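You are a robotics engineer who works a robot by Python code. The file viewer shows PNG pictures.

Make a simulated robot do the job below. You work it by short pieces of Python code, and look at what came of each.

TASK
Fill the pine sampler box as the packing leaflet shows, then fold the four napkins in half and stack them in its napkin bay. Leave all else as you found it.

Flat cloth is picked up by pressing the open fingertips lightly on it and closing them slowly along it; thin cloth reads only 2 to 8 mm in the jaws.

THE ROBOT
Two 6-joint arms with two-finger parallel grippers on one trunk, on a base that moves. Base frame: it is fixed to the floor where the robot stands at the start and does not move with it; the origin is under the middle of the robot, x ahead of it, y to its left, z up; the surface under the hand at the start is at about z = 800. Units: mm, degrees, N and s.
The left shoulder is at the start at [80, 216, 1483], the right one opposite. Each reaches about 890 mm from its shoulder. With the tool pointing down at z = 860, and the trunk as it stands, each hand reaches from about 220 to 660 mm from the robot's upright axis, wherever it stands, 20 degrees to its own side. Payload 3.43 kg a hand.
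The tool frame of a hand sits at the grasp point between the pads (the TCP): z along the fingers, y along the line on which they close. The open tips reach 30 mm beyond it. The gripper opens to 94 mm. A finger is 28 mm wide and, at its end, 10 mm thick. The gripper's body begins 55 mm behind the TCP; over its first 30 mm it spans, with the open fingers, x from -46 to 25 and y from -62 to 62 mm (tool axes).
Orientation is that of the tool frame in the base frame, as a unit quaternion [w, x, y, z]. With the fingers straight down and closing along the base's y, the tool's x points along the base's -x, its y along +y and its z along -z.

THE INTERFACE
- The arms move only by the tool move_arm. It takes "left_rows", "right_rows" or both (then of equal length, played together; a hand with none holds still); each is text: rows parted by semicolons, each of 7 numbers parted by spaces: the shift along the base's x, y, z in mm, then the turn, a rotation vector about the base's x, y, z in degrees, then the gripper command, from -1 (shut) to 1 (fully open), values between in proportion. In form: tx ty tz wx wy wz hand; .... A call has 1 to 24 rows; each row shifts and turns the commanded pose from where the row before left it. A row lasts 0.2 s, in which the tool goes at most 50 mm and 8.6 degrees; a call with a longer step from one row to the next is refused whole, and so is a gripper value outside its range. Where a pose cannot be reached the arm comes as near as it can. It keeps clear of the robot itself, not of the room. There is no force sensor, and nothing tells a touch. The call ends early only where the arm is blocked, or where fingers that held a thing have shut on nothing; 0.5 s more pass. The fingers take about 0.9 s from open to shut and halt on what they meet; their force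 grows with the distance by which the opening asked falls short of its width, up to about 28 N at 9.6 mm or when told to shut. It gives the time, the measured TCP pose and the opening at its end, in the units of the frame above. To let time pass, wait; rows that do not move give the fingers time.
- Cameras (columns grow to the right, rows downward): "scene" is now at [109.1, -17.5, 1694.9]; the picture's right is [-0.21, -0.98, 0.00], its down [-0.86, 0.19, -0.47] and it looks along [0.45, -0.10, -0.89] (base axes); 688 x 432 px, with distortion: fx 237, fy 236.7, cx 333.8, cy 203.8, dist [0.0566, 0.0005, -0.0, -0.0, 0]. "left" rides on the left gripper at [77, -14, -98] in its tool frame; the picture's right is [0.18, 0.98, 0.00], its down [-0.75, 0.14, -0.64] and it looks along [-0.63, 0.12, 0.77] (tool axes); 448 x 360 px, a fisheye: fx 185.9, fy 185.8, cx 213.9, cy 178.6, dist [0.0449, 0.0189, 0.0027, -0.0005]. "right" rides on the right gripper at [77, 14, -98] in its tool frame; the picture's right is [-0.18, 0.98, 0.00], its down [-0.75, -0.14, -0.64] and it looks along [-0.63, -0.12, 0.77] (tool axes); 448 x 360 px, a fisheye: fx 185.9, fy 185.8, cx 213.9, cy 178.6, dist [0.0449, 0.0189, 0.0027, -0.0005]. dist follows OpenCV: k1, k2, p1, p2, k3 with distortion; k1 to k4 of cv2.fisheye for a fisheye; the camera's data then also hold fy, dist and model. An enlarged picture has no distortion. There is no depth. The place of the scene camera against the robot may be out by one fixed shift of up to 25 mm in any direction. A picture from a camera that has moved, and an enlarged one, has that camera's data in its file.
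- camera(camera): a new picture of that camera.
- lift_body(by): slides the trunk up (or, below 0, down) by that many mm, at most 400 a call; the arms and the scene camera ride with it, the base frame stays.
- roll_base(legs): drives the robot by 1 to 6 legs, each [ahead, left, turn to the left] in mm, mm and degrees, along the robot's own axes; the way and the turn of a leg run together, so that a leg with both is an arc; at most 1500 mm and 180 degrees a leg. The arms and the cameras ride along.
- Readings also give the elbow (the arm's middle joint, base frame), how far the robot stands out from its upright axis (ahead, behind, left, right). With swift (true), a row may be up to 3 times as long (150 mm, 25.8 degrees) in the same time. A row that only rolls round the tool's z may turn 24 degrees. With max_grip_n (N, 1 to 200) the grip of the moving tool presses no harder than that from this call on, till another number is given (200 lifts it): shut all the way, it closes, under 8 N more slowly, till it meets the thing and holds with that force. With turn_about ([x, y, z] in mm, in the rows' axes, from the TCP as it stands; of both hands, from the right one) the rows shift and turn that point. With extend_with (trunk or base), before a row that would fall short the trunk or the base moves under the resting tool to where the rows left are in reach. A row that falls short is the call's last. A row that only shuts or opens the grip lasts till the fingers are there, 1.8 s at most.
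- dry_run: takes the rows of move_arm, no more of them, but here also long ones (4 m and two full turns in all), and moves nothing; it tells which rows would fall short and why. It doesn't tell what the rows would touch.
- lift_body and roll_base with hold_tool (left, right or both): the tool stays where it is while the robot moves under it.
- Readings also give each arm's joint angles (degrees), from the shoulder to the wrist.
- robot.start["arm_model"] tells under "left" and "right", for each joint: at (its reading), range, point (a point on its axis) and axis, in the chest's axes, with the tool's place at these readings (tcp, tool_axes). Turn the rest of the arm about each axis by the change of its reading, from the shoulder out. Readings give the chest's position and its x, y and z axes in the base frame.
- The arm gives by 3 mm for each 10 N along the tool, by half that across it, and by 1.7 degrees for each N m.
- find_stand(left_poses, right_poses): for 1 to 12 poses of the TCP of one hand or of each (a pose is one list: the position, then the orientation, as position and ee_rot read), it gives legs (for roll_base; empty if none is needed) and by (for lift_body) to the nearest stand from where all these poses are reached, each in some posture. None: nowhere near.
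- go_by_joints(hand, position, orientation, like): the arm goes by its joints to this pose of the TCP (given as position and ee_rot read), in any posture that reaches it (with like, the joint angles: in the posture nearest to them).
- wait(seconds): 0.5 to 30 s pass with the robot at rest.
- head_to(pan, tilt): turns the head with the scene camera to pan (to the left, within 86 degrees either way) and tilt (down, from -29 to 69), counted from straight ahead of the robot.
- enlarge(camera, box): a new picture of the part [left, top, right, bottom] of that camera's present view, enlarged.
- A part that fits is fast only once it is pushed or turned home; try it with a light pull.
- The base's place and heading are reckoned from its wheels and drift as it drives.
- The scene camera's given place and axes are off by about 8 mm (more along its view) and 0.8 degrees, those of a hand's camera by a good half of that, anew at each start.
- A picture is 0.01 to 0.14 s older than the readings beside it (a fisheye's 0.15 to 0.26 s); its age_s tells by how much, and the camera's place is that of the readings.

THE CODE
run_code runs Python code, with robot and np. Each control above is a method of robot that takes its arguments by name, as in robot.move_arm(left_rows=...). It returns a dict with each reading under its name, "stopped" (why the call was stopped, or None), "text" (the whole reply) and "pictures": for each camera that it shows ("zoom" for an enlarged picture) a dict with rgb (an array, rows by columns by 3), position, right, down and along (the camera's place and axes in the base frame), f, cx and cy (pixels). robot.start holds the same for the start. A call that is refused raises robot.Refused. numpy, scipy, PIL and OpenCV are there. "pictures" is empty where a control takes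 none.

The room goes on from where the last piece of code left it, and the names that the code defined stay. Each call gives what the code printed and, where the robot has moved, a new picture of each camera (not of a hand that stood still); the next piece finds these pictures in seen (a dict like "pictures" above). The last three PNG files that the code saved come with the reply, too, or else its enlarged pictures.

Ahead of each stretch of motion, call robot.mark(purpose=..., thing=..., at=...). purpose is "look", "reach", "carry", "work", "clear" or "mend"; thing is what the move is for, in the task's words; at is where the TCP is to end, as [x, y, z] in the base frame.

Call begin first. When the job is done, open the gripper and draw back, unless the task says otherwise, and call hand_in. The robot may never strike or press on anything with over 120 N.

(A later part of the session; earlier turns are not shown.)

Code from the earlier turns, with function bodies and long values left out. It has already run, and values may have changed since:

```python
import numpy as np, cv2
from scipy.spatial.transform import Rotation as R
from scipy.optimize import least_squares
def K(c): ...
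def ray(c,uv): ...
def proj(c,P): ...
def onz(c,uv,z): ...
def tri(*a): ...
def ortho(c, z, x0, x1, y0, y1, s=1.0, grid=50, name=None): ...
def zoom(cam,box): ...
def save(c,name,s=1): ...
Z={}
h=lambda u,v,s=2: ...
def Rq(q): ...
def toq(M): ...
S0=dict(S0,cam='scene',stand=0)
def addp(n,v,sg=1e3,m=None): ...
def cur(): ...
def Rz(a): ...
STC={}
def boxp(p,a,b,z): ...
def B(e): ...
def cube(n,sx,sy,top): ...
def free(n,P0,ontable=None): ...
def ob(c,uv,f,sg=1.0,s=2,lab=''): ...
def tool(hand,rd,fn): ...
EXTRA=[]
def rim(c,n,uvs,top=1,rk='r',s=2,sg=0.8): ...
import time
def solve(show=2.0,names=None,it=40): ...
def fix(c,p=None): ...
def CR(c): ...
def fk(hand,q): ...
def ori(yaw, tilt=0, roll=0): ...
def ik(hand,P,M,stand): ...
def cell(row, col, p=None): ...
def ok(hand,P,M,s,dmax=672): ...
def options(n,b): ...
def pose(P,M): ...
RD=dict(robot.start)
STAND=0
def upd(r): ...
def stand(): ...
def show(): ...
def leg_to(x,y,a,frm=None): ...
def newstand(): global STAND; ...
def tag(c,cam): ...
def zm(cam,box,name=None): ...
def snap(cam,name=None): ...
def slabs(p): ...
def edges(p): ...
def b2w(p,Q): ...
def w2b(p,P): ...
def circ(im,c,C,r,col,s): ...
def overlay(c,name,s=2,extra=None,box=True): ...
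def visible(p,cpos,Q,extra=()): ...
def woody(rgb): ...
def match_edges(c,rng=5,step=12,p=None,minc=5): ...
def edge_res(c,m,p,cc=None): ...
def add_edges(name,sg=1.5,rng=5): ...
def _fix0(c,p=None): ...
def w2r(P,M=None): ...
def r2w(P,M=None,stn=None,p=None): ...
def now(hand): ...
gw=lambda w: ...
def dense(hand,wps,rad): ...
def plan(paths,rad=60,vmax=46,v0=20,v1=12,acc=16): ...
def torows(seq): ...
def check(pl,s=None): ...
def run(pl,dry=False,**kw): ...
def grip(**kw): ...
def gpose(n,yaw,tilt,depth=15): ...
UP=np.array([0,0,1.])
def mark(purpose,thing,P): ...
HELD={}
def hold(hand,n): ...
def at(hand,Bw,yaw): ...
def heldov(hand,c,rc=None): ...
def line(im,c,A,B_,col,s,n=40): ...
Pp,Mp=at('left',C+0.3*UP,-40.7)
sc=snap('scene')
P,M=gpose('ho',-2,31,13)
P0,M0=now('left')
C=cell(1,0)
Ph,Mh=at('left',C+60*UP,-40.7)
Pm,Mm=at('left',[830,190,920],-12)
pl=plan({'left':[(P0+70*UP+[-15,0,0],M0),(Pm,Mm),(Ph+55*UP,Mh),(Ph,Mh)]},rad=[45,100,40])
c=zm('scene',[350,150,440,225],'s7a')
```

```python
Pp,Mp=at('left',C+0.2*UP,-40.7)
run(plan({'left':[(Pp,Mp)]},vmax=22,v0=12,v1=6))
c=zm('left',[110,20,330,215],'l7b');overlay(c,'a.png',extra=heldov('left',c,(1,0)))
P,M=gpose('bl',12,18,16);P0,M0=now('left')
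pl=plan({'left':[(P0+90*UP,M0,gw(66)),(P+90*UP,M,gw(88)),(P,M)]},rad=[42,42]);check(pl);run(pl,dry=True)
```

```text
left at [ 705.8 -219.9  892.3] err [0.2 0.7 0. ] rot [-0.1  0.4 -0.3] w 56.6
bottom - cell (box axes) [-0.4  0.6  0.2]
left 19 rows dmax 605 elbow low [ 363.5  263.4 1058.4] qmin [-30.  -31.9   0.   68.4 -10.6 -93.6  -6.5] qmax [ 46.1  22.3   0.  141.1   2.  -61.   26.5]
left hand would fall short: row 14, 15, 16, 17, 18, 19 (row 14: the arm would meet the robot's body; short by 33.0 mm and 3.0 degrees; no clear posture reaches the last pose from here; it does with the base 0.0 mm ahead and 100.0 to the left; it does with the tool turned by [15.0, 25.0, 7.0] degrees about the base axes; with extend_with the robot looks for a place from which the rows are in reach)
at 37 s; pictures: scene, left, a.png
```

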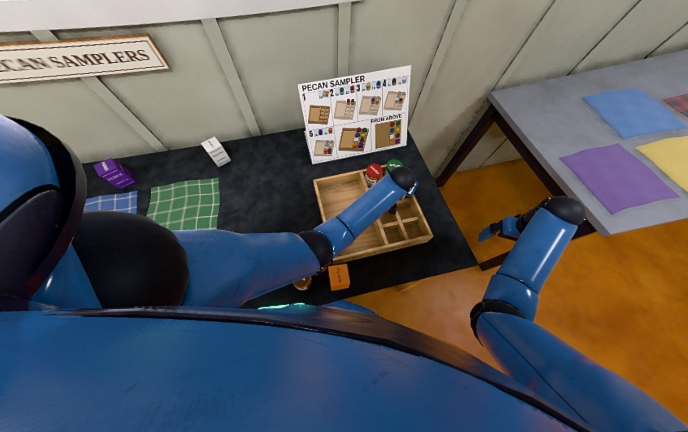

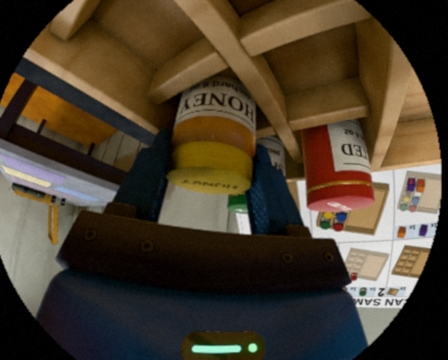

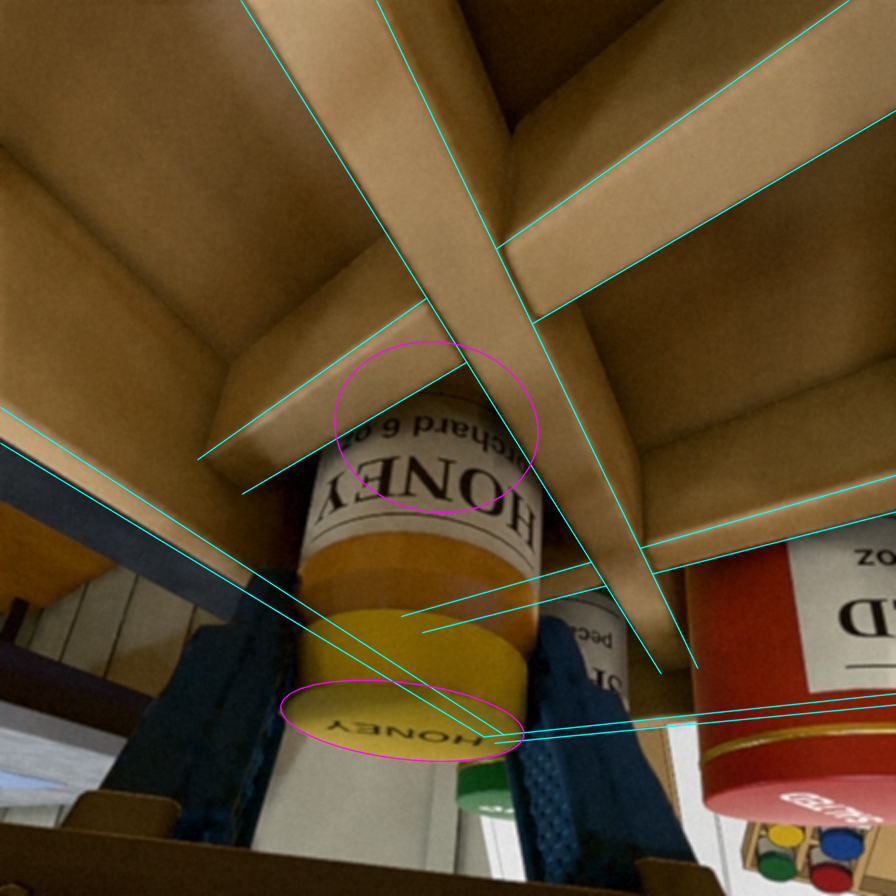

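```python
def tryp(hand,wps,dz=0,base=None):
    seq=[now(hand)+(1,)]
    for P,M in wps:
        P=np.array(P,float)-dz*UP
        if base is not None:
            x,y,a,_=stand();Q=Rz(a-base[2]);P=Q@(P-[base[0],base[1],0])+[x,y,0];M=Q@M
        seq.append((P,M,1))
    return robot.dry_run(**{hand+'_rows':';'.join(torows(seq))})['text'][:260]
for dz in (0,80):
  for yaw,t in [(15,0),(15,6),(15,12),(-20,8)]:
    P,M=gpose('bl',yaw,t,16);print('blue',dz,yaw,t,ik('left',P+80*UP,M,(*stand()[:3],1423+dz))[0],tryp('left',[(P+80*UP,M),(P,M)],dz))
for yaw,t in [(-45,0),(-45,8),(-10,0),(-80,8)]:
    P,M=gpose('bu',yaw,t,14);print('butter',yaw,t,ik('left',P+80*UP,M,(*stand()[:3],1503))[0],tryp('left',[([600,100,1000],M),(P+80*UP,M),(P,M)],80))
```

```text
blue 0 15 0 [  44.6  -17.4    0.   133.2   -0.  -115.8   -1.7] left hand would fall short: row 1, 2 (row 1: the arm would meet the robot's body; short by 77.0 mm and 8.0 degrees; no clear posture reaches the last pose from here; it does with the base -71.0 mm ahead and 71.0 to the left; it does with the tool turned by [-4
blue 0 15 6 [  44.8  -21.5    0.   135.9    0.2 -108.4   -1.8] left hand would fall short: row 1, 2 (row 1: the arm would meet the robot's body; short by 89.0 mm and 9.0 degrees; no clear posture reaches the last pose from here; it does with the base -71.0 mm ahead and 71.0 to the left; it does with the tool turned by [29
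blue 0 15 12 [  45.1  -25.8    0.   138.     0.5 -100.2   -2. ] left hand would fall short: row 1, 2 (row 1: the arm would meet the robot's body; short by 93.0 mm and 10.0 degrees; no clear posture reaches the last pose from here; it does with the base 0.0 mm ahead and 100.0 to the left; it does with the tool turned by [15
blue 0 -20 8 [  49.7  -21.7    0.   135.8    5.6 -108.1  -39.8] left hand would fall short: row 1, 2 (row 1: the arm would meet the robot's body; short by 109.0 mm and 6.0 degrees; no clear posture reaches the last pose from here; it does with the base -71.0 mm ahead and 71.0 to the left; it does with the tool turned by [2
blue 80 15 0 [  44.6  -20.1    0.   120.5   -0.  -100.4   -1.7] left hand would fall short: row 1, 2 (row 1: the arm would meet the robot's body; short by 88.0 mm and 10.0 degrees; no clear posture reaches the last pose from here; it does with the base -71.0 mm ahead and 71.0 to the left; it does with the tool turned by [-
blue 80 15 6 [ 44.8 -23.9   0.  122.9   0.2 -93.   -1.9] left hand would fall short: row 1, 2 (row 1: the arm would meet the robot's body; short by 94.0 mm and 10.0 degrees; no clear posture reaches the last pose from here; it does with the base 0.0 mm ahead and 100.0 to the left; it does with the tool turned by [-2
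blue 80 15 12 [ 45.1 -27.8   0.  124.6   0.4 -84.8  -2.1] left hand would fall short: row 1, 2 (row 1: the arm would meet the robot's body; short by 95.0 mm and 10.0 degrees; no clear posture reaches the last pose from here; it does with the base 0.0 mm ahead and 100.0 to the left; it does with the tool turned by [-2
blue 80 -20 8 [ 49.7 -24.1   0.  122.8   5.3 -92.8 -41.3] left hand would fall short: row 1, 2 (row 1: the arm would meet the robot's body; short by 114.0 mm and 6.0 degrees; no clear posture reaches the last pose from here; it does with the base -71.0 mm ahead and 71.0 to the left; it does with the tool turned by [-
butter -45 0 [-18.  -37.1   0.  129.8  -0.  -92.7   0.9] every row is in reach
butter -45 8 [-18.3 -42.5   0.  131.3  -0.2 -80.8   1.2] every row is in reach
butter -10 0 [-18.  -37.1   0.  129.8  -0.  -92.7  35.9] every row is in reach
butter -80 8 [ -8.7 -41.3   0.  130.9   5.5 -83.8 -43.7] every row is in reach
at 37 s; pictures: scene
```

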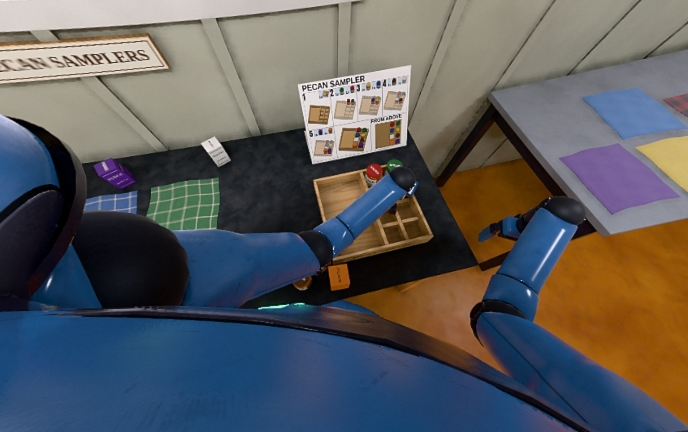

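```python
C=cell(1,1)
for dz in (0,80):
  for yaw,t in [(70,15),(70,20),(75,25),(90,20),(90,25)]:
    P,M=gpose('bl',yaw,t,16);M2=ori(49.3,t);P2=C+72*UP-14*M2[:,2];s=(*stand()[:3],1423+dz)
    print('blue',dz,yaw,t,ik('left',P+90*UP,M,s)[0],ik('left',P2,M2,s)[:2],tryp('left',[([650,100,1000],M2),(P+90*UP,M),(P,M),(P+100*UP,M),(P2+90*UP,M2),(P2,M2)],dz)[:130])
```

```text
blue 0 70 15 [  31.5  -22.3    0.   137.2  -14.5 -108.2   61. ] (array([-28.3,  33. ,   0. ,  55.5, -14.5, -92.5, 105.3]), np.float64(636.6695806331373)) left hand would fall short: row 1, 2, 3, 4, 5 (row 1: joint 5 at its end (1 is at the shoulder); short by 35.0 mm and 9.0 degrees;
blue 0 70 20 [  26.6  -23.8    0.   137.1  -19.7 -105.7   64.7] (array([-30.1,  34.4,   0. ,  51.9, -19.1, -92.4, 107.5]), np.float64(644.0423348450574)) left hand would fall short: row 1, 2, 3, 4, 5 (row 1: joint 5 at its end (1 is at the shoulder); short by 29.0 mm and 8.0 degrees;
blue 0 75 25 [  21.   -23.7    0.   135.6  -25.9 -106.4   73.2] (array([-31.8,  36.2,   0. ,  47.4, -23.6, -92.1, 109.9]), np.float64(652.5531056960572)) left hand would fall short: row 1, 2, 3, 5, 6 (row 1: joint 5 at its end (1 is at the shoulder); short by 21.0 mm and 6.0 degrees;
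blue 0 90 20 [  25.6  -19.2    0.   133.9  -22.  -113.9   83.2] (array([-30.1,  34.4,   0. ,  51.9, -19.1, -92.4, 107.5]), np.float64(644.0423348450574)) left hand would fall short: row 1, 2, 3, 4, 5, 6 (row 1: joint 5 at its end (1 is at the shoulder); short by 29.0 mm and 8.0 degre
blue 0 90 25 [  21.   -19.4    0.   132.7  -27.3 -113.9   85.8] (array([-31.8,  36.2,   0. ,  47.4, -23.6, -92.1, 109.9]), np.float64(652.5531056960572)) left hand would fall short: row 1, 2, 5, 6 (row 1: joint 5 at its end (1 is at the shoulder); short by 21.0 mm and 6.0 degrees; an
blue 80 70 15 [ 31.5 -24.9   0.  124.2 -13.7 -93.1  64.9] (array([-28.3,  42.6,   0. ,  22.4, -15.4, -69.8, 111.4]), np.float64(681.4792800266296)) left hand would fall short: row 2, 3, 4 (row 2: the arm would meet the robot's body; short by 36.0 mm and 3.0 degrees; another pos
blue 80 70 20 [ 26.6 -26.    0.  123.9 -18.9 -91.1  69.8] (None, np.float64(689.0396177256735)) left hand would fall short: row 2, 3, 4, 6 (row 2: the arm would meet the robot's body; short by 22.0 mm and 2.0 degrees; the last
blue 80 75 25 [ 21.  -25.5   0.  122.3 -24.8 -92.7  79.8] (None, np.float64(697.8398283639395)) left hand would fall short: row 3, 4, 6 (row 3: the arm would meet the robot's body; short by 86.0 mm and 0.0 degrees; the last po
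blue 80 90 20 [ 25.6 -21.7   0.  121.1 -20.3 -99.6  89. ] (None, np.float64(689.0396177256735)) left hand would fall short: row 2, 3, 4, 6 (row 2: the arm would meet the robot's body; short by 6.0 mm and 1.0 degrees; the last 
blue 80 90 25 [  21.   -21.5    0.   119.6  -25.2 -100.3   92.8] (None, np.float64(697.8398283639395)) left hand would fall short: row 6 (row 6: the arm is stretched; short by 22.0 mm and 0.0 degrees; the last pose is in reach with t
at 37 s; pictures: scene
```

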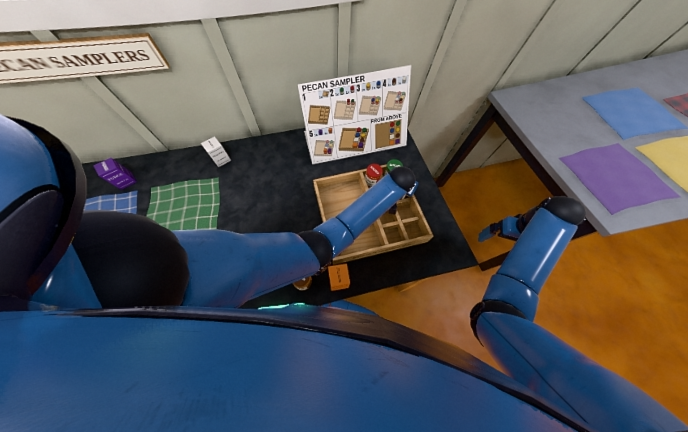

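```python
for b in [(150,100,-14),(130,90,-15),(130,60,-12),(140,70,-15)]:
    s=(*b,1423)
    for n,rc,t,yaw in [('bl',(1,1),16,5),('bu',(2,0),16,-35)]:
        P,M=gpose(n,yaw,t,15);M2=ori(-40.7,t);P2=cell(*rc)+70*UP-14*M2[:,2]
        print(b,n,ik('left',P+100*UP,M,s)[0],ik('left',P,M,s)[0],'%.0f'%ik('left',P2,M2,s)[1],tryp('left',[([680,0,1000],M2),(P+100*UP,M),(P,M),(P+100*UP,M),(P2+90*UP,M2),(P2,M2)],0,b)[:110])
```

```text
(150, 100, -14) bl [  21.8  -13.6    0.   132.6    0.8 -103.    -2.5] [ 21.8 -17.4   0.  117.1   0.8 -83.8  -2.7] 642 every row is in reach
(150, 100, -14) bu [-20.3 -31.1   0.  143.4   0.2 -96.3  -0.6] [-20.3 -33.1   0.  126.3   0.2 -77.2  -0.7] 661 every row is in reach
(130, 90, -15) bl [  24.9  -10.6    0.   130.     1.4 -103.4   -4.4] [ 24.9 -14.4   0.  114.8   1.4 -84.4  -4.9] 645 every row is in reach
(130, 90, -15) bu [-12.3 -29.5   0.  142.6   2.1 -97.2  -7.1] [-12.3 -31.7   0.  125.6   2.2 -78.   -7.8] 660 every row is in reach
(130, 60, -12) bl [  26.3   -8.2    0.   127.8    2.6 -103.7   -8.3] [ 26.3 -12.1   0.  112.8   2.6 -84.9  -9.2] 638 every row is in reach
(130, 60, -12) bu [ -6.3 -29.5   0.  142.6   4.6 -97.7 -15.5] [ -6.3 -31.7   0.  125.6   4.6 -78.6 -17. ] 649 every row is in reach
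(140, 70, -15) bl [  29.7  -11.5    0.   130.8    2.7 -103.5   -8.7] [ 29.7 -15.3   0.  115.5   2.7 -84.4  -9.6] 627 every row is in reach
(140, 70, -15) bu [ -7.  -33.    0.  144.3   3.6 -95.7 -12.1] [ -7.  -34.7   0.  127.    3.6 -76.7 -13.3] 641 every row is in reach
at 37 s; pictures: scene
```

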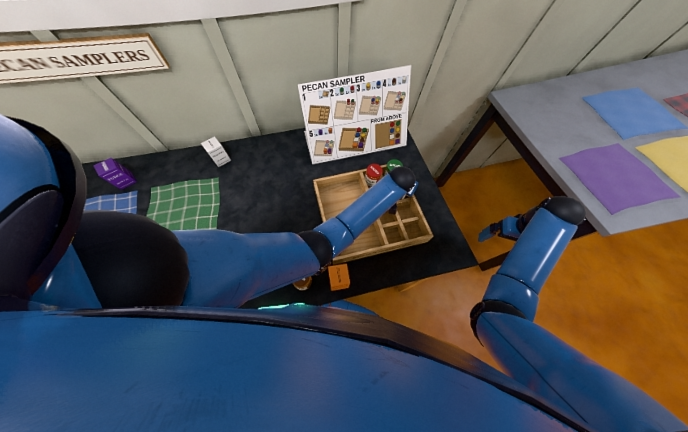

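```python
P0,M0=now('left')
mark('clear','honey jar',P0+90*UP);grip(left=gw(66))
run(plan({'left':[(P0+90*UP,M0)]},v1=25))
def roll(x,y,a,**kw):
    old=STAND;p=cur();P,_=w2r([x,y,0]);r=upd(robot.roll_base(legs=[leg_to(P[0],P[1],a-(p[f'st{old}_a'] if old else 0))],**kw))
    newstand();cen=STC[STAND];Pw,_=r2w(cen,None,old)
    addp(f'st{STAND}_x',Pw[0]-cen[0],15);addp(f'st{STAND}_y',Pw[1]-cen[1],15);addp(f'st{STAND}_a',p[f'st{old}_a'],1.5);print(RD['robot x, y, heading'])
P,M=gpose('bl',5,16,16)
mark('reach','blue candied pecan tin',P);roll(135,75,-13)
overlay(zm('left',[110,20,330,215],'l8a'),'a.png')
overlay(zm('scene',[250,130,480,300],'s8a'),'b.png')
```

```text
{'left': 66.7}
left at [ 705.5 -219.5  981.8] err [-0.3  0.4 -0.5] rot [0. 0. 0.] w 66.7
[135.0, 69.2, -13.1]
at 41 s; pictures: scene, right, left, a.png, b.png
```

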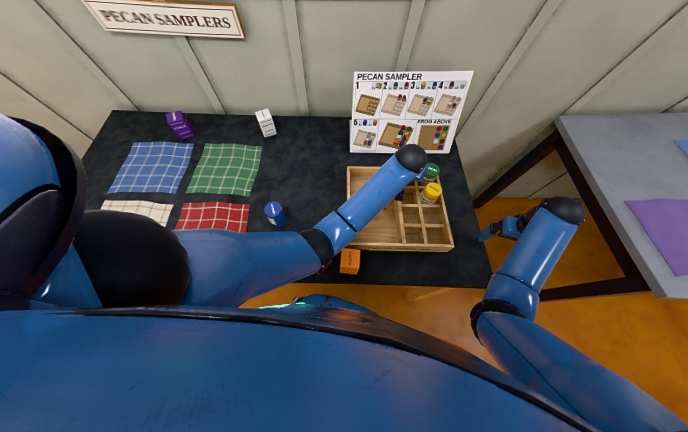

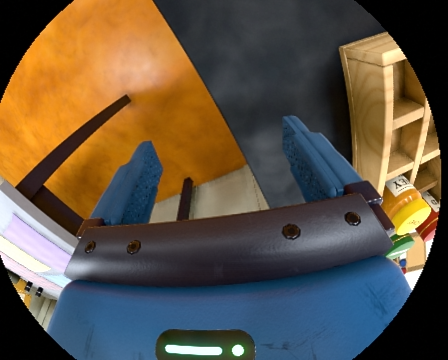

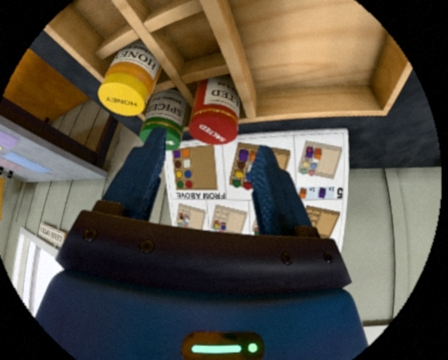

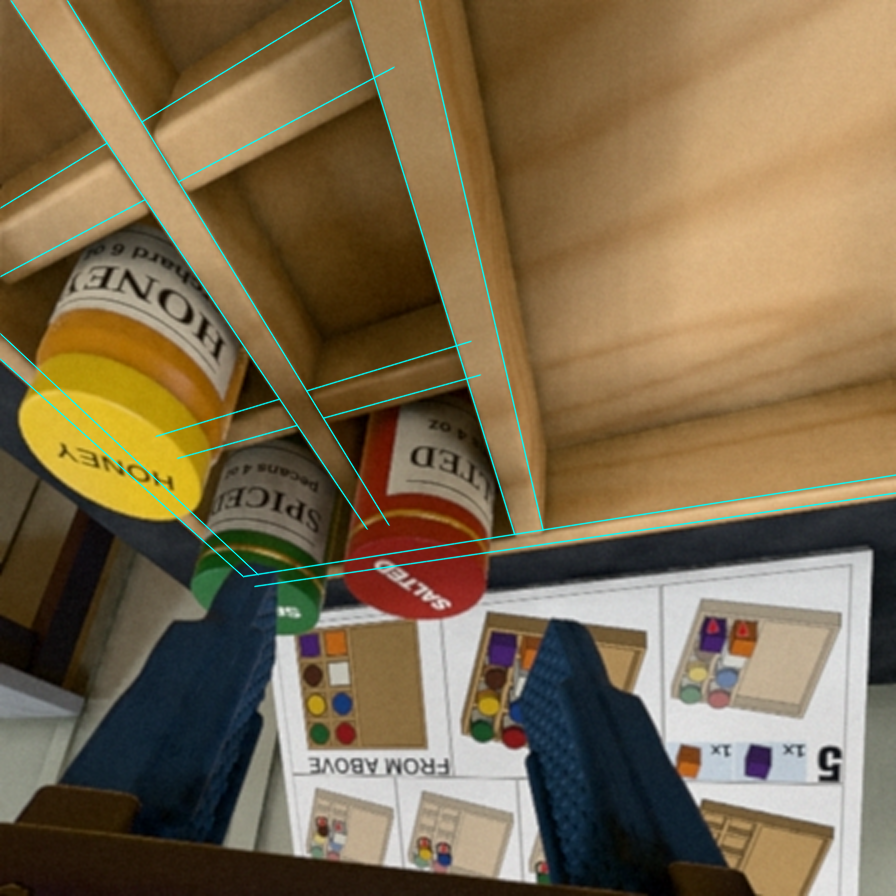

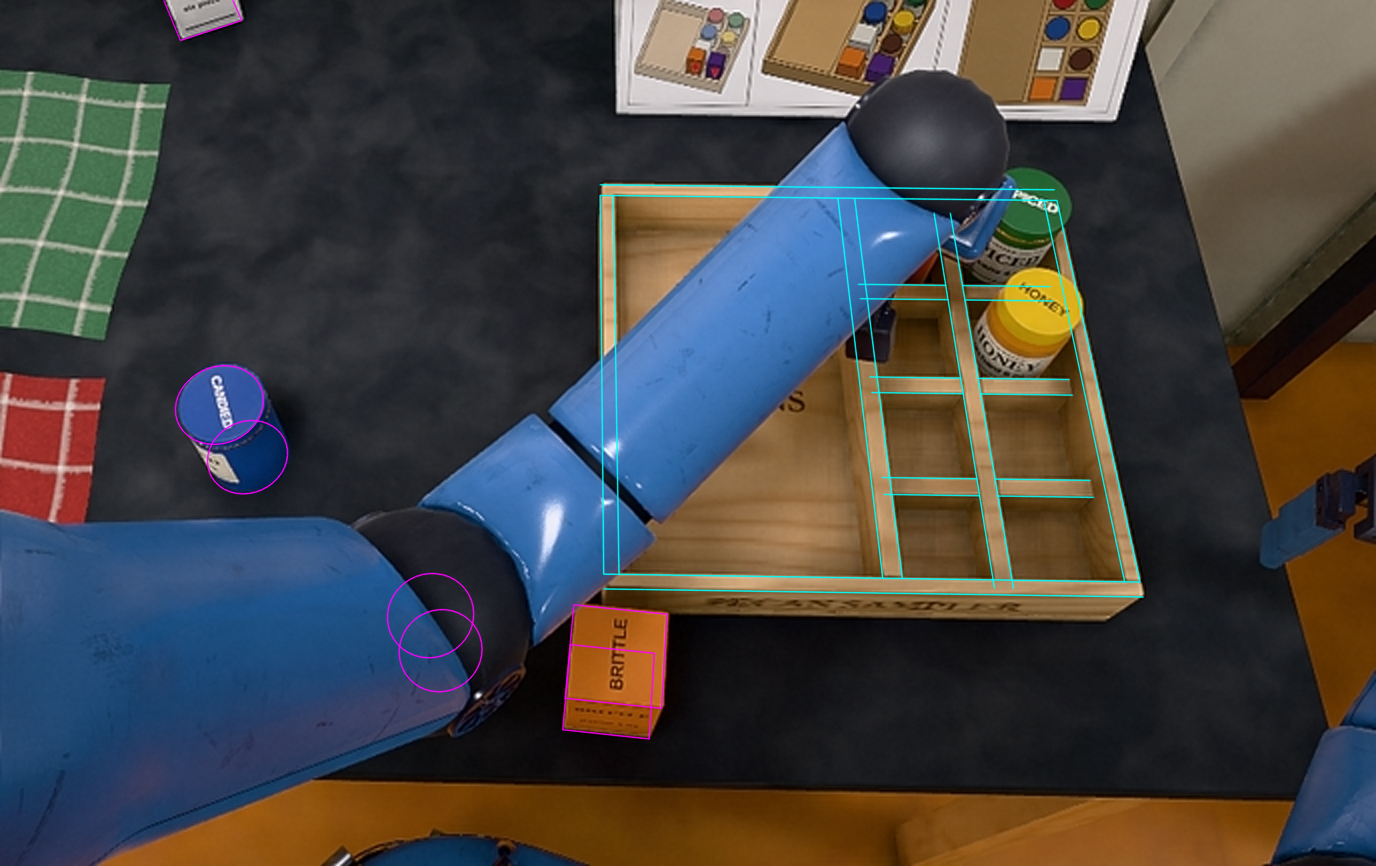

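```python
PLACED=[(0,0),(0,1),(1,0)]
_vis=visible
def visible(p,cpos,Q):
    ex=[]
    for rc in PLACED:
        b=w2b(p,cell(*rc,p));ex.append((b[0]-30,b[0]+30,b[1]-30,b[1]+30,0,105))
    return _vis(p,cpos,Q,ex)
snap('left','l8raw');snap('right','r8raw')
for rng in (5,3):
    for n in ['l8raw','s8a','r8raw']: add_edges(n,rng=rng)
    solve(3.5,['zt','o','yaw',f'st{STAND}','bl','right'])
P,M=gpose('bl',5,16,16);P0,M0=now('left')
pl=plan({'left':[(P+90*UP,M,gw(88)),(P,M)]},rad=45);check(pl);run(pl)
overlay(zm('left',[120,60,320,230],'l9a'),'a.png')
```

```text
l8raw 119 rms 1.09
s8a 229 rms 0.76
r8raw 68 rms 1.18
it 1 rms 0.8025172144737465 extra 0.4418420816831719 t 1.0768139362335205
right_p0=-2.25±0.42, right_r0=-0.42±0.11, right_p1=3.92±0.55, right_r1=0.29±0.08, right_p2=16.88±0.73, right_r2=-0.45±0.08, ox=515.42±0.35, oy=-281.98±0.33, yaw=4.33±0.04, zt=800.84±0.56, blx=583.38±0.63, bly=328.26±0.64, blh=87.60±0.66, blr=29.25±0.17, blrb=29.13±0.48, st2_x=1.29±0.36, st2_y=2.46±0.72, st2_a=0.03±0.08
l8raw 120 rms 0.45
s8a 227 rms 0.41
r8raw 64 rms 0.41
it 1 rms 0.8031254548331594 extra 0.4179660993232524 t 1.0420005321502686
right_p0=-2.18±0.42, right_r0=-0.41±0.11, right_p1=3.90±0.55, right_r1=0.30±0.08, right_p2=16.86±0.73, right_r2=-0.44±0.08, ox=515.44±0.35, oy=-282.00±0.33, yaw=4.33±0.04, zt=800.82±0.56, blx=583.37±0.63, bly=328.26±0.64, blh=87.60±0.66, blr=29.25±0.17, blrb=29.13±0.48, st2_x=1.09±0.36, st2_y=2.04±0.72, st2_a=0.08±0.08
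left 15 rows dmax 553 elbow low [ 258.6  261.8 1058.3] qmin [-29.4 -13.9   0.   84.8  -8.2 -99.8  -7.8] qmax [ 25.9  21.9   0.  127.4   2.2 -76.8  16.2]
left at [577.8 327.6 886.6] err [-1.8 -0.3  0.7] rot [-0.1 -0.1 -0.3] w 86.6
at 44 s; pictures: scene, left, a.png
```

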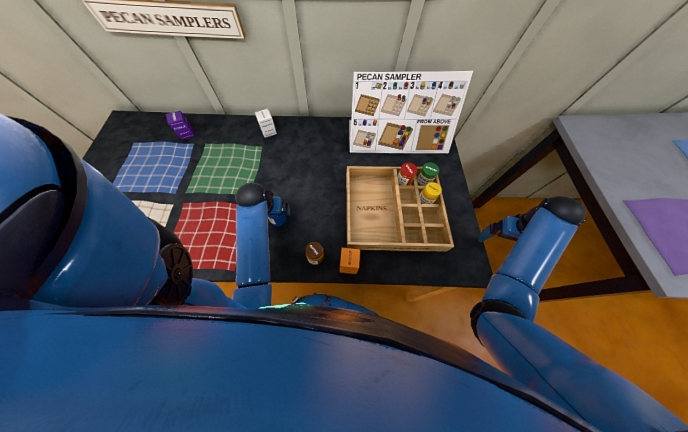

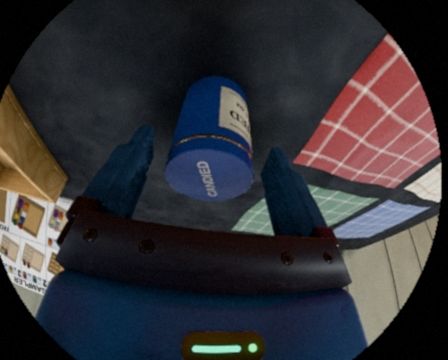

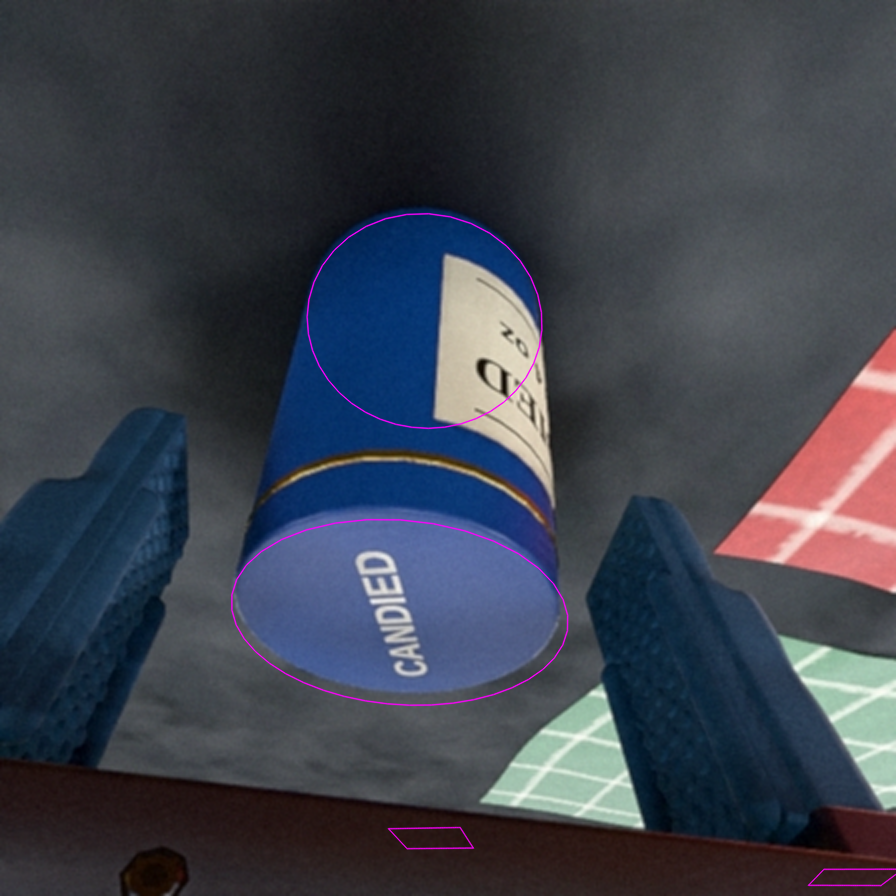

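```python
rim('l9a','bl',[(234,592),(255,548),(315,517),(388,510),(470,524),(535,563),(562,610),(540,656),(482,686),(410,694),(328,679),(262,644)],sg=0.5)
rim('l9a','bl',[(325,255),(362,220),(418,208),(475,221),(518,255)],0,'rb',sg=0.5)
solve(3.5,['zt','o','yaw',f'st{STAND}','bl'])
overlay(Z['l9a'],'b.png')
grip(left=-1);hold('left','bl')
P0,M0=now('left');C=cell(1,1);Ph,Mh=at('left',C+60*UP,-40.7)
pl=plan({'left':[(P0+105*UP,M0),(Ph+40*UP,Mh),(Ph,Mh)]},rad=[60,35]);check(pl)
mark('carry','blue candied pecan tin',at('left',C,-40.7)[0]);run(pl)
c=zm('left',[110,20,330,215],'l10a');overlay(c,'a.png',extra=heldov('left',c,(1,1)))
```

```text
it 2 rms 0.8037532162309433 extra 0.4535002169171656 t 1.687330722808838
ox=515.87±0.34, oy=-281.96±0.33, yaw=4.34±0.04, zt=800.64±0.54, blx=584.06±0.50, bly=328.57±0.43, blh=86.09±0.39, blr=28.66±0.11, blrb=29.41±0.29, st2_x=1.50±0.20, st2_y=3.29±0.39, st2_a=-0.02±0.04
{'left': 60.0}
bottom in tool [18.   0.4 84. ]
left 16 rows dmax 604 elbow low [ 256.4  261.4 1058.3] qmin [ -30.   -14.3    0.    68.5   -2.3 -104.9   -8. ] qmax [ 26.   31.9   0.  129.4   2.2 -84.2   7.1]
left at [ 700.2 -143.1  955.7] err [-0.2 -0.  -0.9] rot [ 0.2 -0.   0.2] w 60.0
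bottom - cell (box axes) [-0.2  0.4 59.1]
at 50 s; pictures: scene, left, b.png, a.png
```

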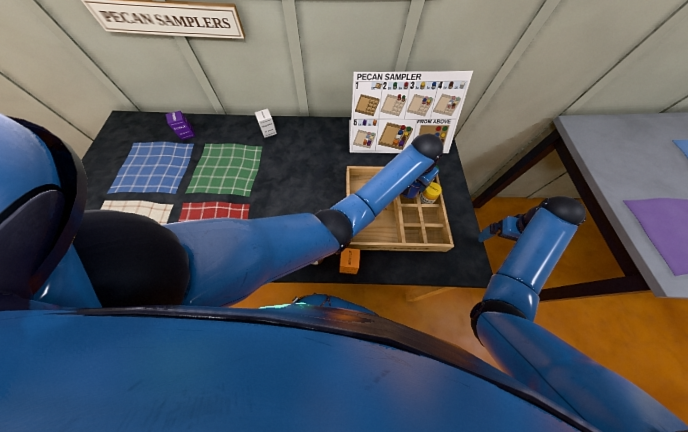

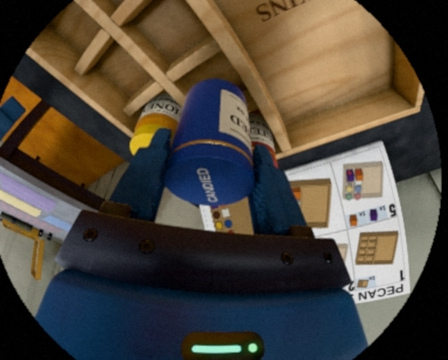

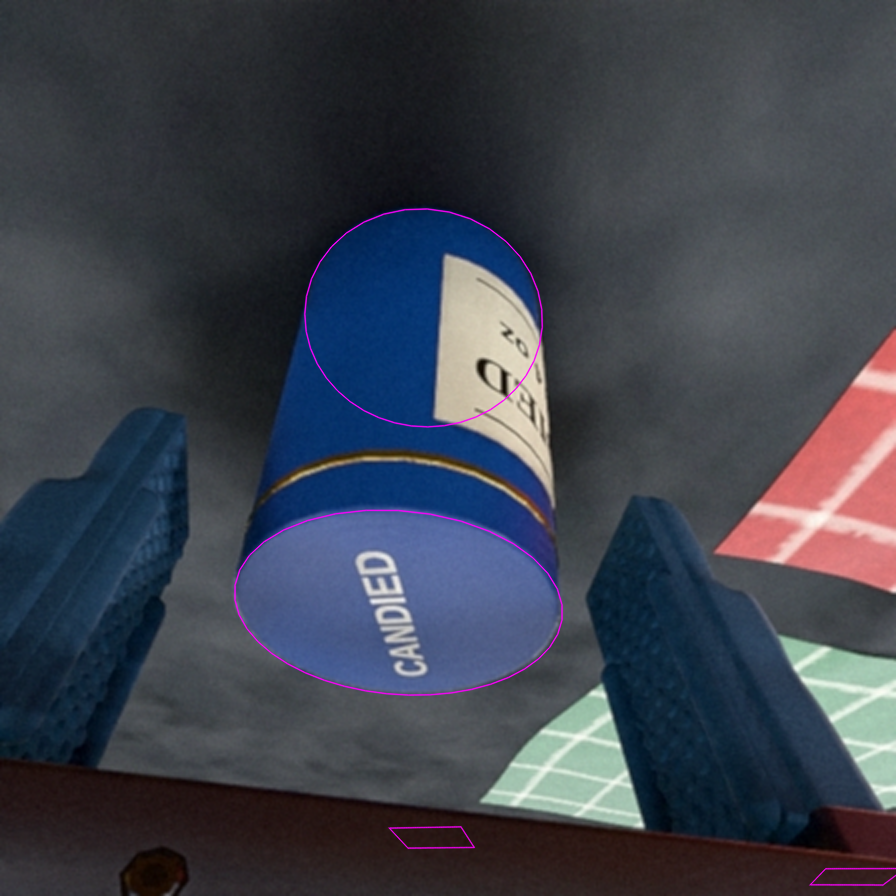

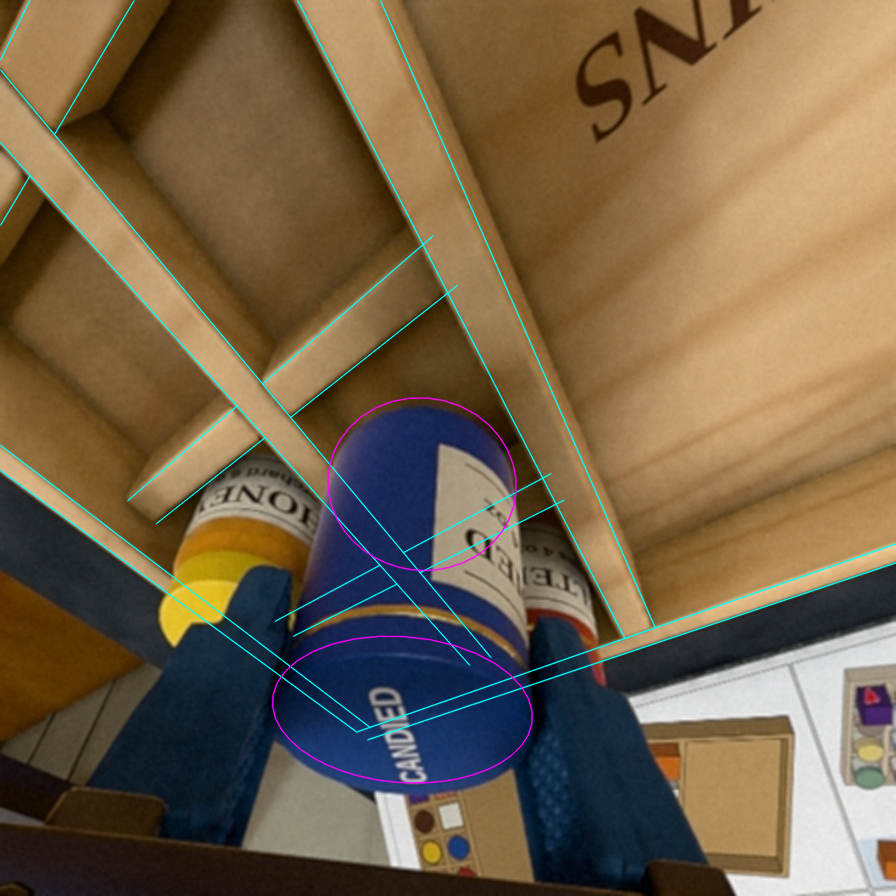

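```python
c=zm('left',[145,65,275,215],'l10b');save(c,'a.png',2)
c=zm('scene',[385,150,455,215],'s10a');overlay(c,'b.png',extra=heldov('left',c))
```

```text
at 50 s; pictures: a.png, b.png
```

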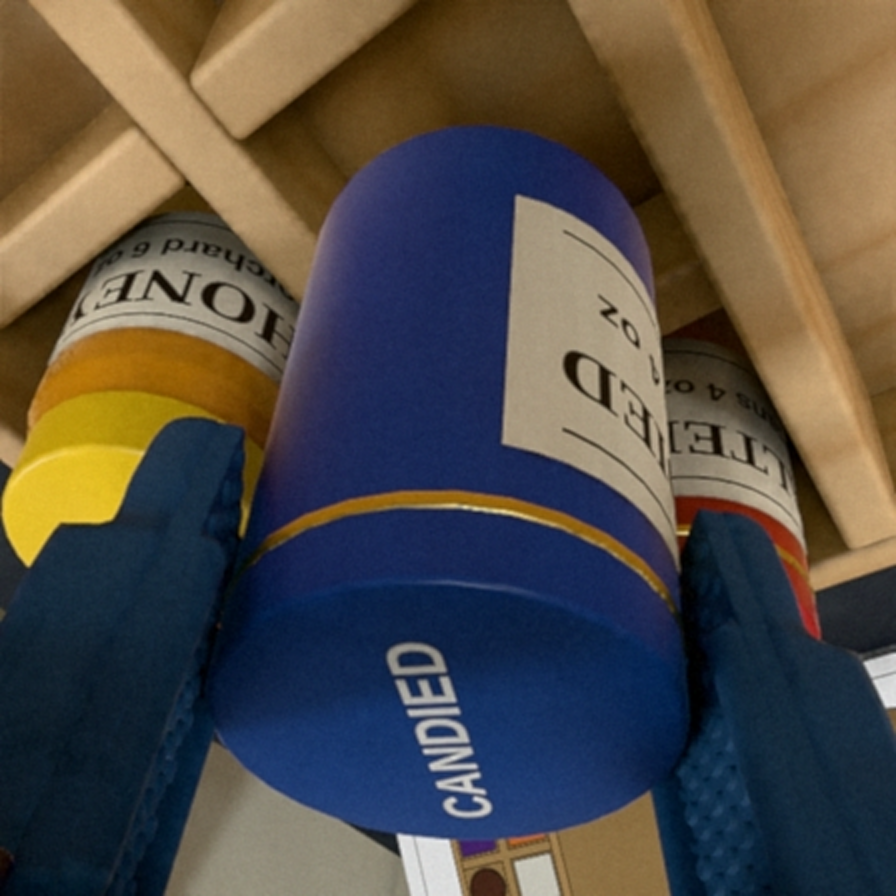

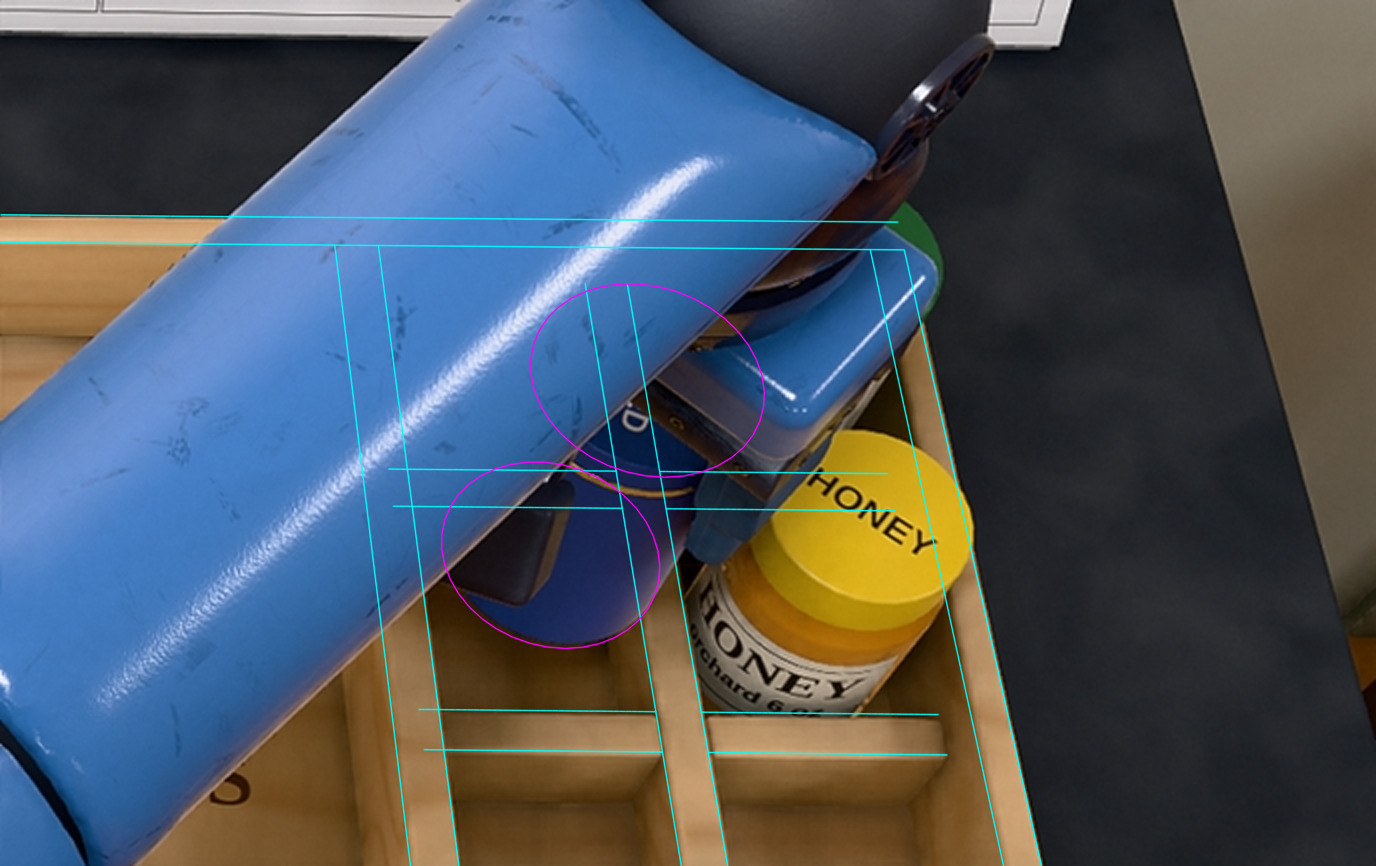

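```python
add_edges('l10a',rng=3);solve(3.5,['zt','o','yaw',f'st{STAND}','bl'])
p=cur()
def hit_cyl(c,uv,C,r):
    d=ray(c,uv)[0];o=c['position'];a=d[:2]@d[:2];b=2*(o[:2]-C[:2])@d[:2];cc=(o[:2]-C[:2])@(o[:2]-C[:2])-r*r
    t=(-b-np.sqrt(b*b-4*a*cc))/(2*a);return o+d*t-C
C0=np.array([p['blx'],p['bly'],p['zt']]);c9=fix(Z['l9a'])
pts=[hit_cyl(c9,h(445,254),C0,29.4),hit_cyl(c9,h(434,418),C0,29.4)];ring=np.mean([hit_cyl(c9,h(*u),C0,29.7)[2] for u in [(390,457),(310,469),(480,475)]]);print(pts,ring)
def fitcyl(cams,B0,rings,points=(),U0=np.eye(3)):
    a=np.linspace(0,2*np.pi,721)
    def res(x):
        U=R.from_rotvec(x[3:],degrees=True).as_matrix()@U0;out=[]
        for c,z,r,uvs in rings:
            q=proj(c,x[:3]+np.c_[r*np.cos(a),r*np.sin(a),z+0*a]@U.T)
            for uv in uvs:
                e=np.array(h(*uv))-q;k=np.argmin((e**2).sum(1)[:-1]);t=q[k+1]-q[k];t/=np.linalg.norm(t);out.append(e[k,0]*t[1]-e[k,1]*t[0])
        for c,Pm,uv in points: out+=list(proj(c,x[:3]+U@Pm)[0]-h(*uv))
        return np.r_[out,x[5]*0.01]
    r=least_squares(res,np.r_[B0,0,0,0],diff_step=None,x_scale=1);print('rms',r.fun.std().round(2),'sd',np.sqrt(np.diag(np.linalg.inv(r.jac.T@r.jac))));return r.x
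P,M=now('left');H=HELD['left'];B0=P+M@H['B'];cl=fix(Z['l10b']);cs=fix(Z['s10a'])
x=fitcyl(None,B0,[(cl,0,29.4,[(345,185),(400,143),(480,125),(560,144),(620,192)]),(cl,p['blh'],p['blr'],[(235,755),(300,803),(380,831),(480,840),(580,826),(650,790),(330,590),(420,581),(520,590)]),(cl,ring,29.7,[(265,548),(330,513),(430,498),(540,513),(620,550),(660,586)]),(cs,0,29.4,[(500,632),(560,644),(610,634)])],[(cl,pts[0],(516,195)),(cl,pts[1],(503,443))],M@H['M'].T)
print('shift',x[:3]-B0,'in yaw frame',(x[:3]-B0)@Rz(-40.7),'lean',x[3:],x[3:]@Rz(-40.7),'vs cell',(x[:3]-cell(1,1))@Rz(p['yaw']))
```

```text
l10a 88 rms 1.21
it 1 rms 0.8011185545842338 extra 0.4566027194294912 t 1.1811423301696777
ox=515.49±0.32, oy=-281.90±0.31, yaw=4.36±0.04, zt=800.63±0.54, blx=583.54±0.48, bly=328.76±0.43, blh=85.95±0.39, blr=28.66±0.11, blrb=29.49±0.29, st2_x=1.63±0.19, st2_y=2.98±0.36, st2_a=0.03±0.04
[array([-29.3,  -2.6,  17.1]), array([-29.3,  -2.8,  66.4])] 76.34216343564078
rms 1.29 sd [0.2 0.2 0.2 0.2 0.1 0.4]
shift [ 0.3 -0.   3.2] in yaw frame [0.3 0.2 3.2] lean [-0.1  0.3 -0.7] [-0.3  0.2 -0.7] vs cell [ 0.9  0.4 62.4]
at 50 s; pictures: none, as the robot has not moved
```

```python
HELD['left']['B']=M.T@(x[:3]-P)
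C=cell(1,1);Pp,Mp=at('left',C+0.3*UP,-40.7);print(Pp)
run(plan({'left':[(Pp,Mp)]},vmax=22,v0=12,v1=6))
c=zm('left',[110,20,330,215],'l10c');overlay(c,'a.png',extra=heldov('left',c,(1,1)))
P,M=gpose('bu',-35,16,13);P0,M0=now('left')
pl=plan({'left':[(P0+88*UP,M0,gw(68)),(P+92*UP,M,gw(84)),(P,M)]},rad=[42,42]);check(pl);run(pl,dry=True)
```

```text
[ 699.7 -143.   893.6]
left at [ 700.1 -142.8  896.2] err [0.4 0.2 2.6] rot [-0.4 -0.2 -0.3] w 60.0
bottom - cell (box axes) [ 0.7 -0.4  2.9]
left 15 rows dmax 632 elbow low [ 262.8  259.8 1058.4] qmin [ -29.9  -32.9    0.    57.5   -0.5 -102.3  -12.4] qmax [ -9.7  31.8   0.  140.    3.4 -72.8   2.1]
every row is in reach
at 51 s; pictures: scene, left, a.png
```

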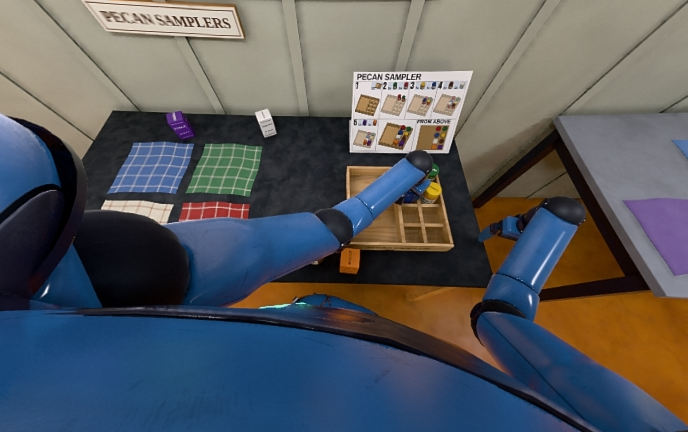

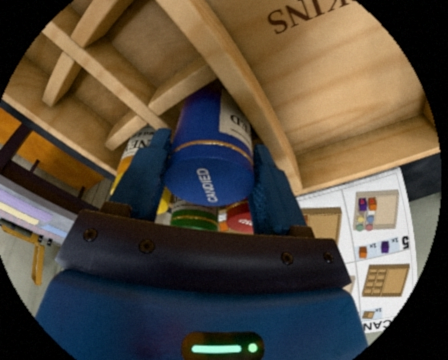

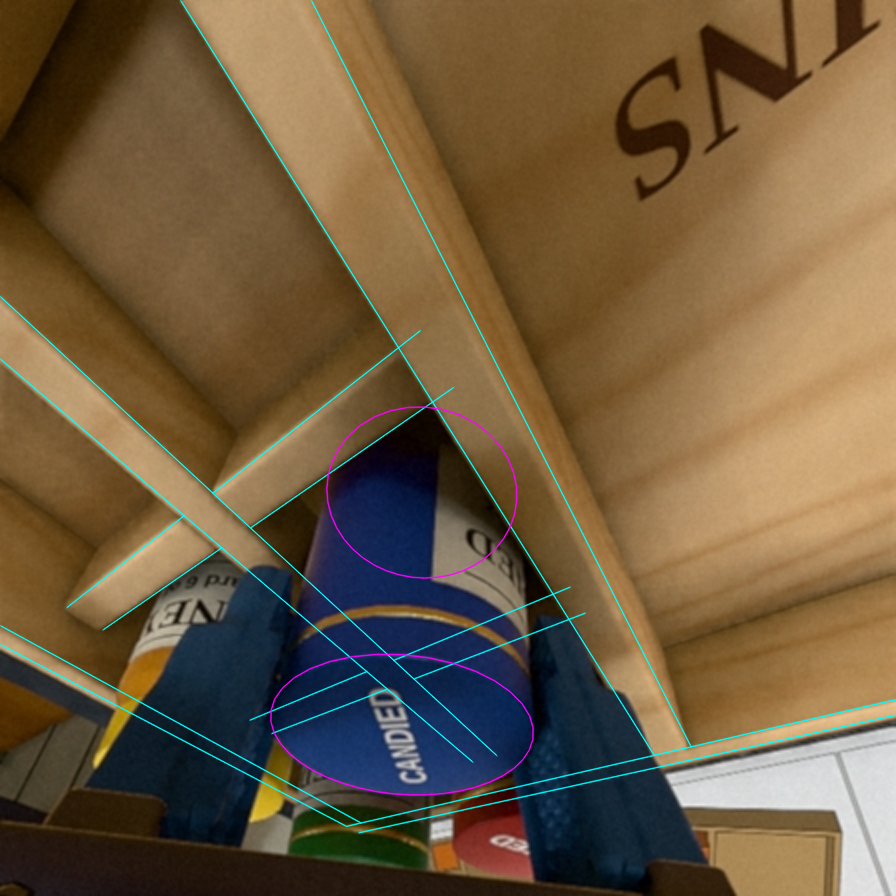

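```python
i_last=[i for i,g in enumerate(EXTRA)][-2:];EXTRA[:]=EXTRA[:-2]   # drop the l9a rims, which disagree with the later views
solve(3.5,['zt','o','yaw',f'st{STAND}','bu'])
PLACED.append((1,1))
mark('clear','blue candied pecan tin',P0);grip(left=gw(68))
P,M=gpose('bu',-35,16,13);P0,M0=now('left')
pl=plan({'left':[(P0+88*UP,M0,gw(68)),(P+92*UP,M,gw(84)),(P,M)]},rad=[42,42])
mark('reach','pecan butter jar',P);run(pl);time.sleep(0.5)
overlay(zm('left',[120,60,320,230],'l11a'),'a.png')
overlay(zm('scene',[290,140,480,290],'s11a'),'b.png')
```

```text
it 1 rms 0.8008073112700044 extra 0.423044376044312 t 1.1246557235717773
ox=515.05±0.33, oy=-281.94±0.32, yaw=4.35±0.04, zt=800.88±0.56, bux=453.96±0.36, buy=169.22±0.60, buh=84.20±1.32, bur=26.59±0.21, burb=28.05±0.41, st2_x=1.26±0.32, st2_y=1.97±0.62, st2_a=0.11±0.06
{'left': 67.9}
left at [451.3 171.9 884.6] err [ 0.5  0.4 -0.9] rot [ 0.3 -0.   0.3] w 83.0
at 55 s; pictures: scene, left, a.png, b.png
```

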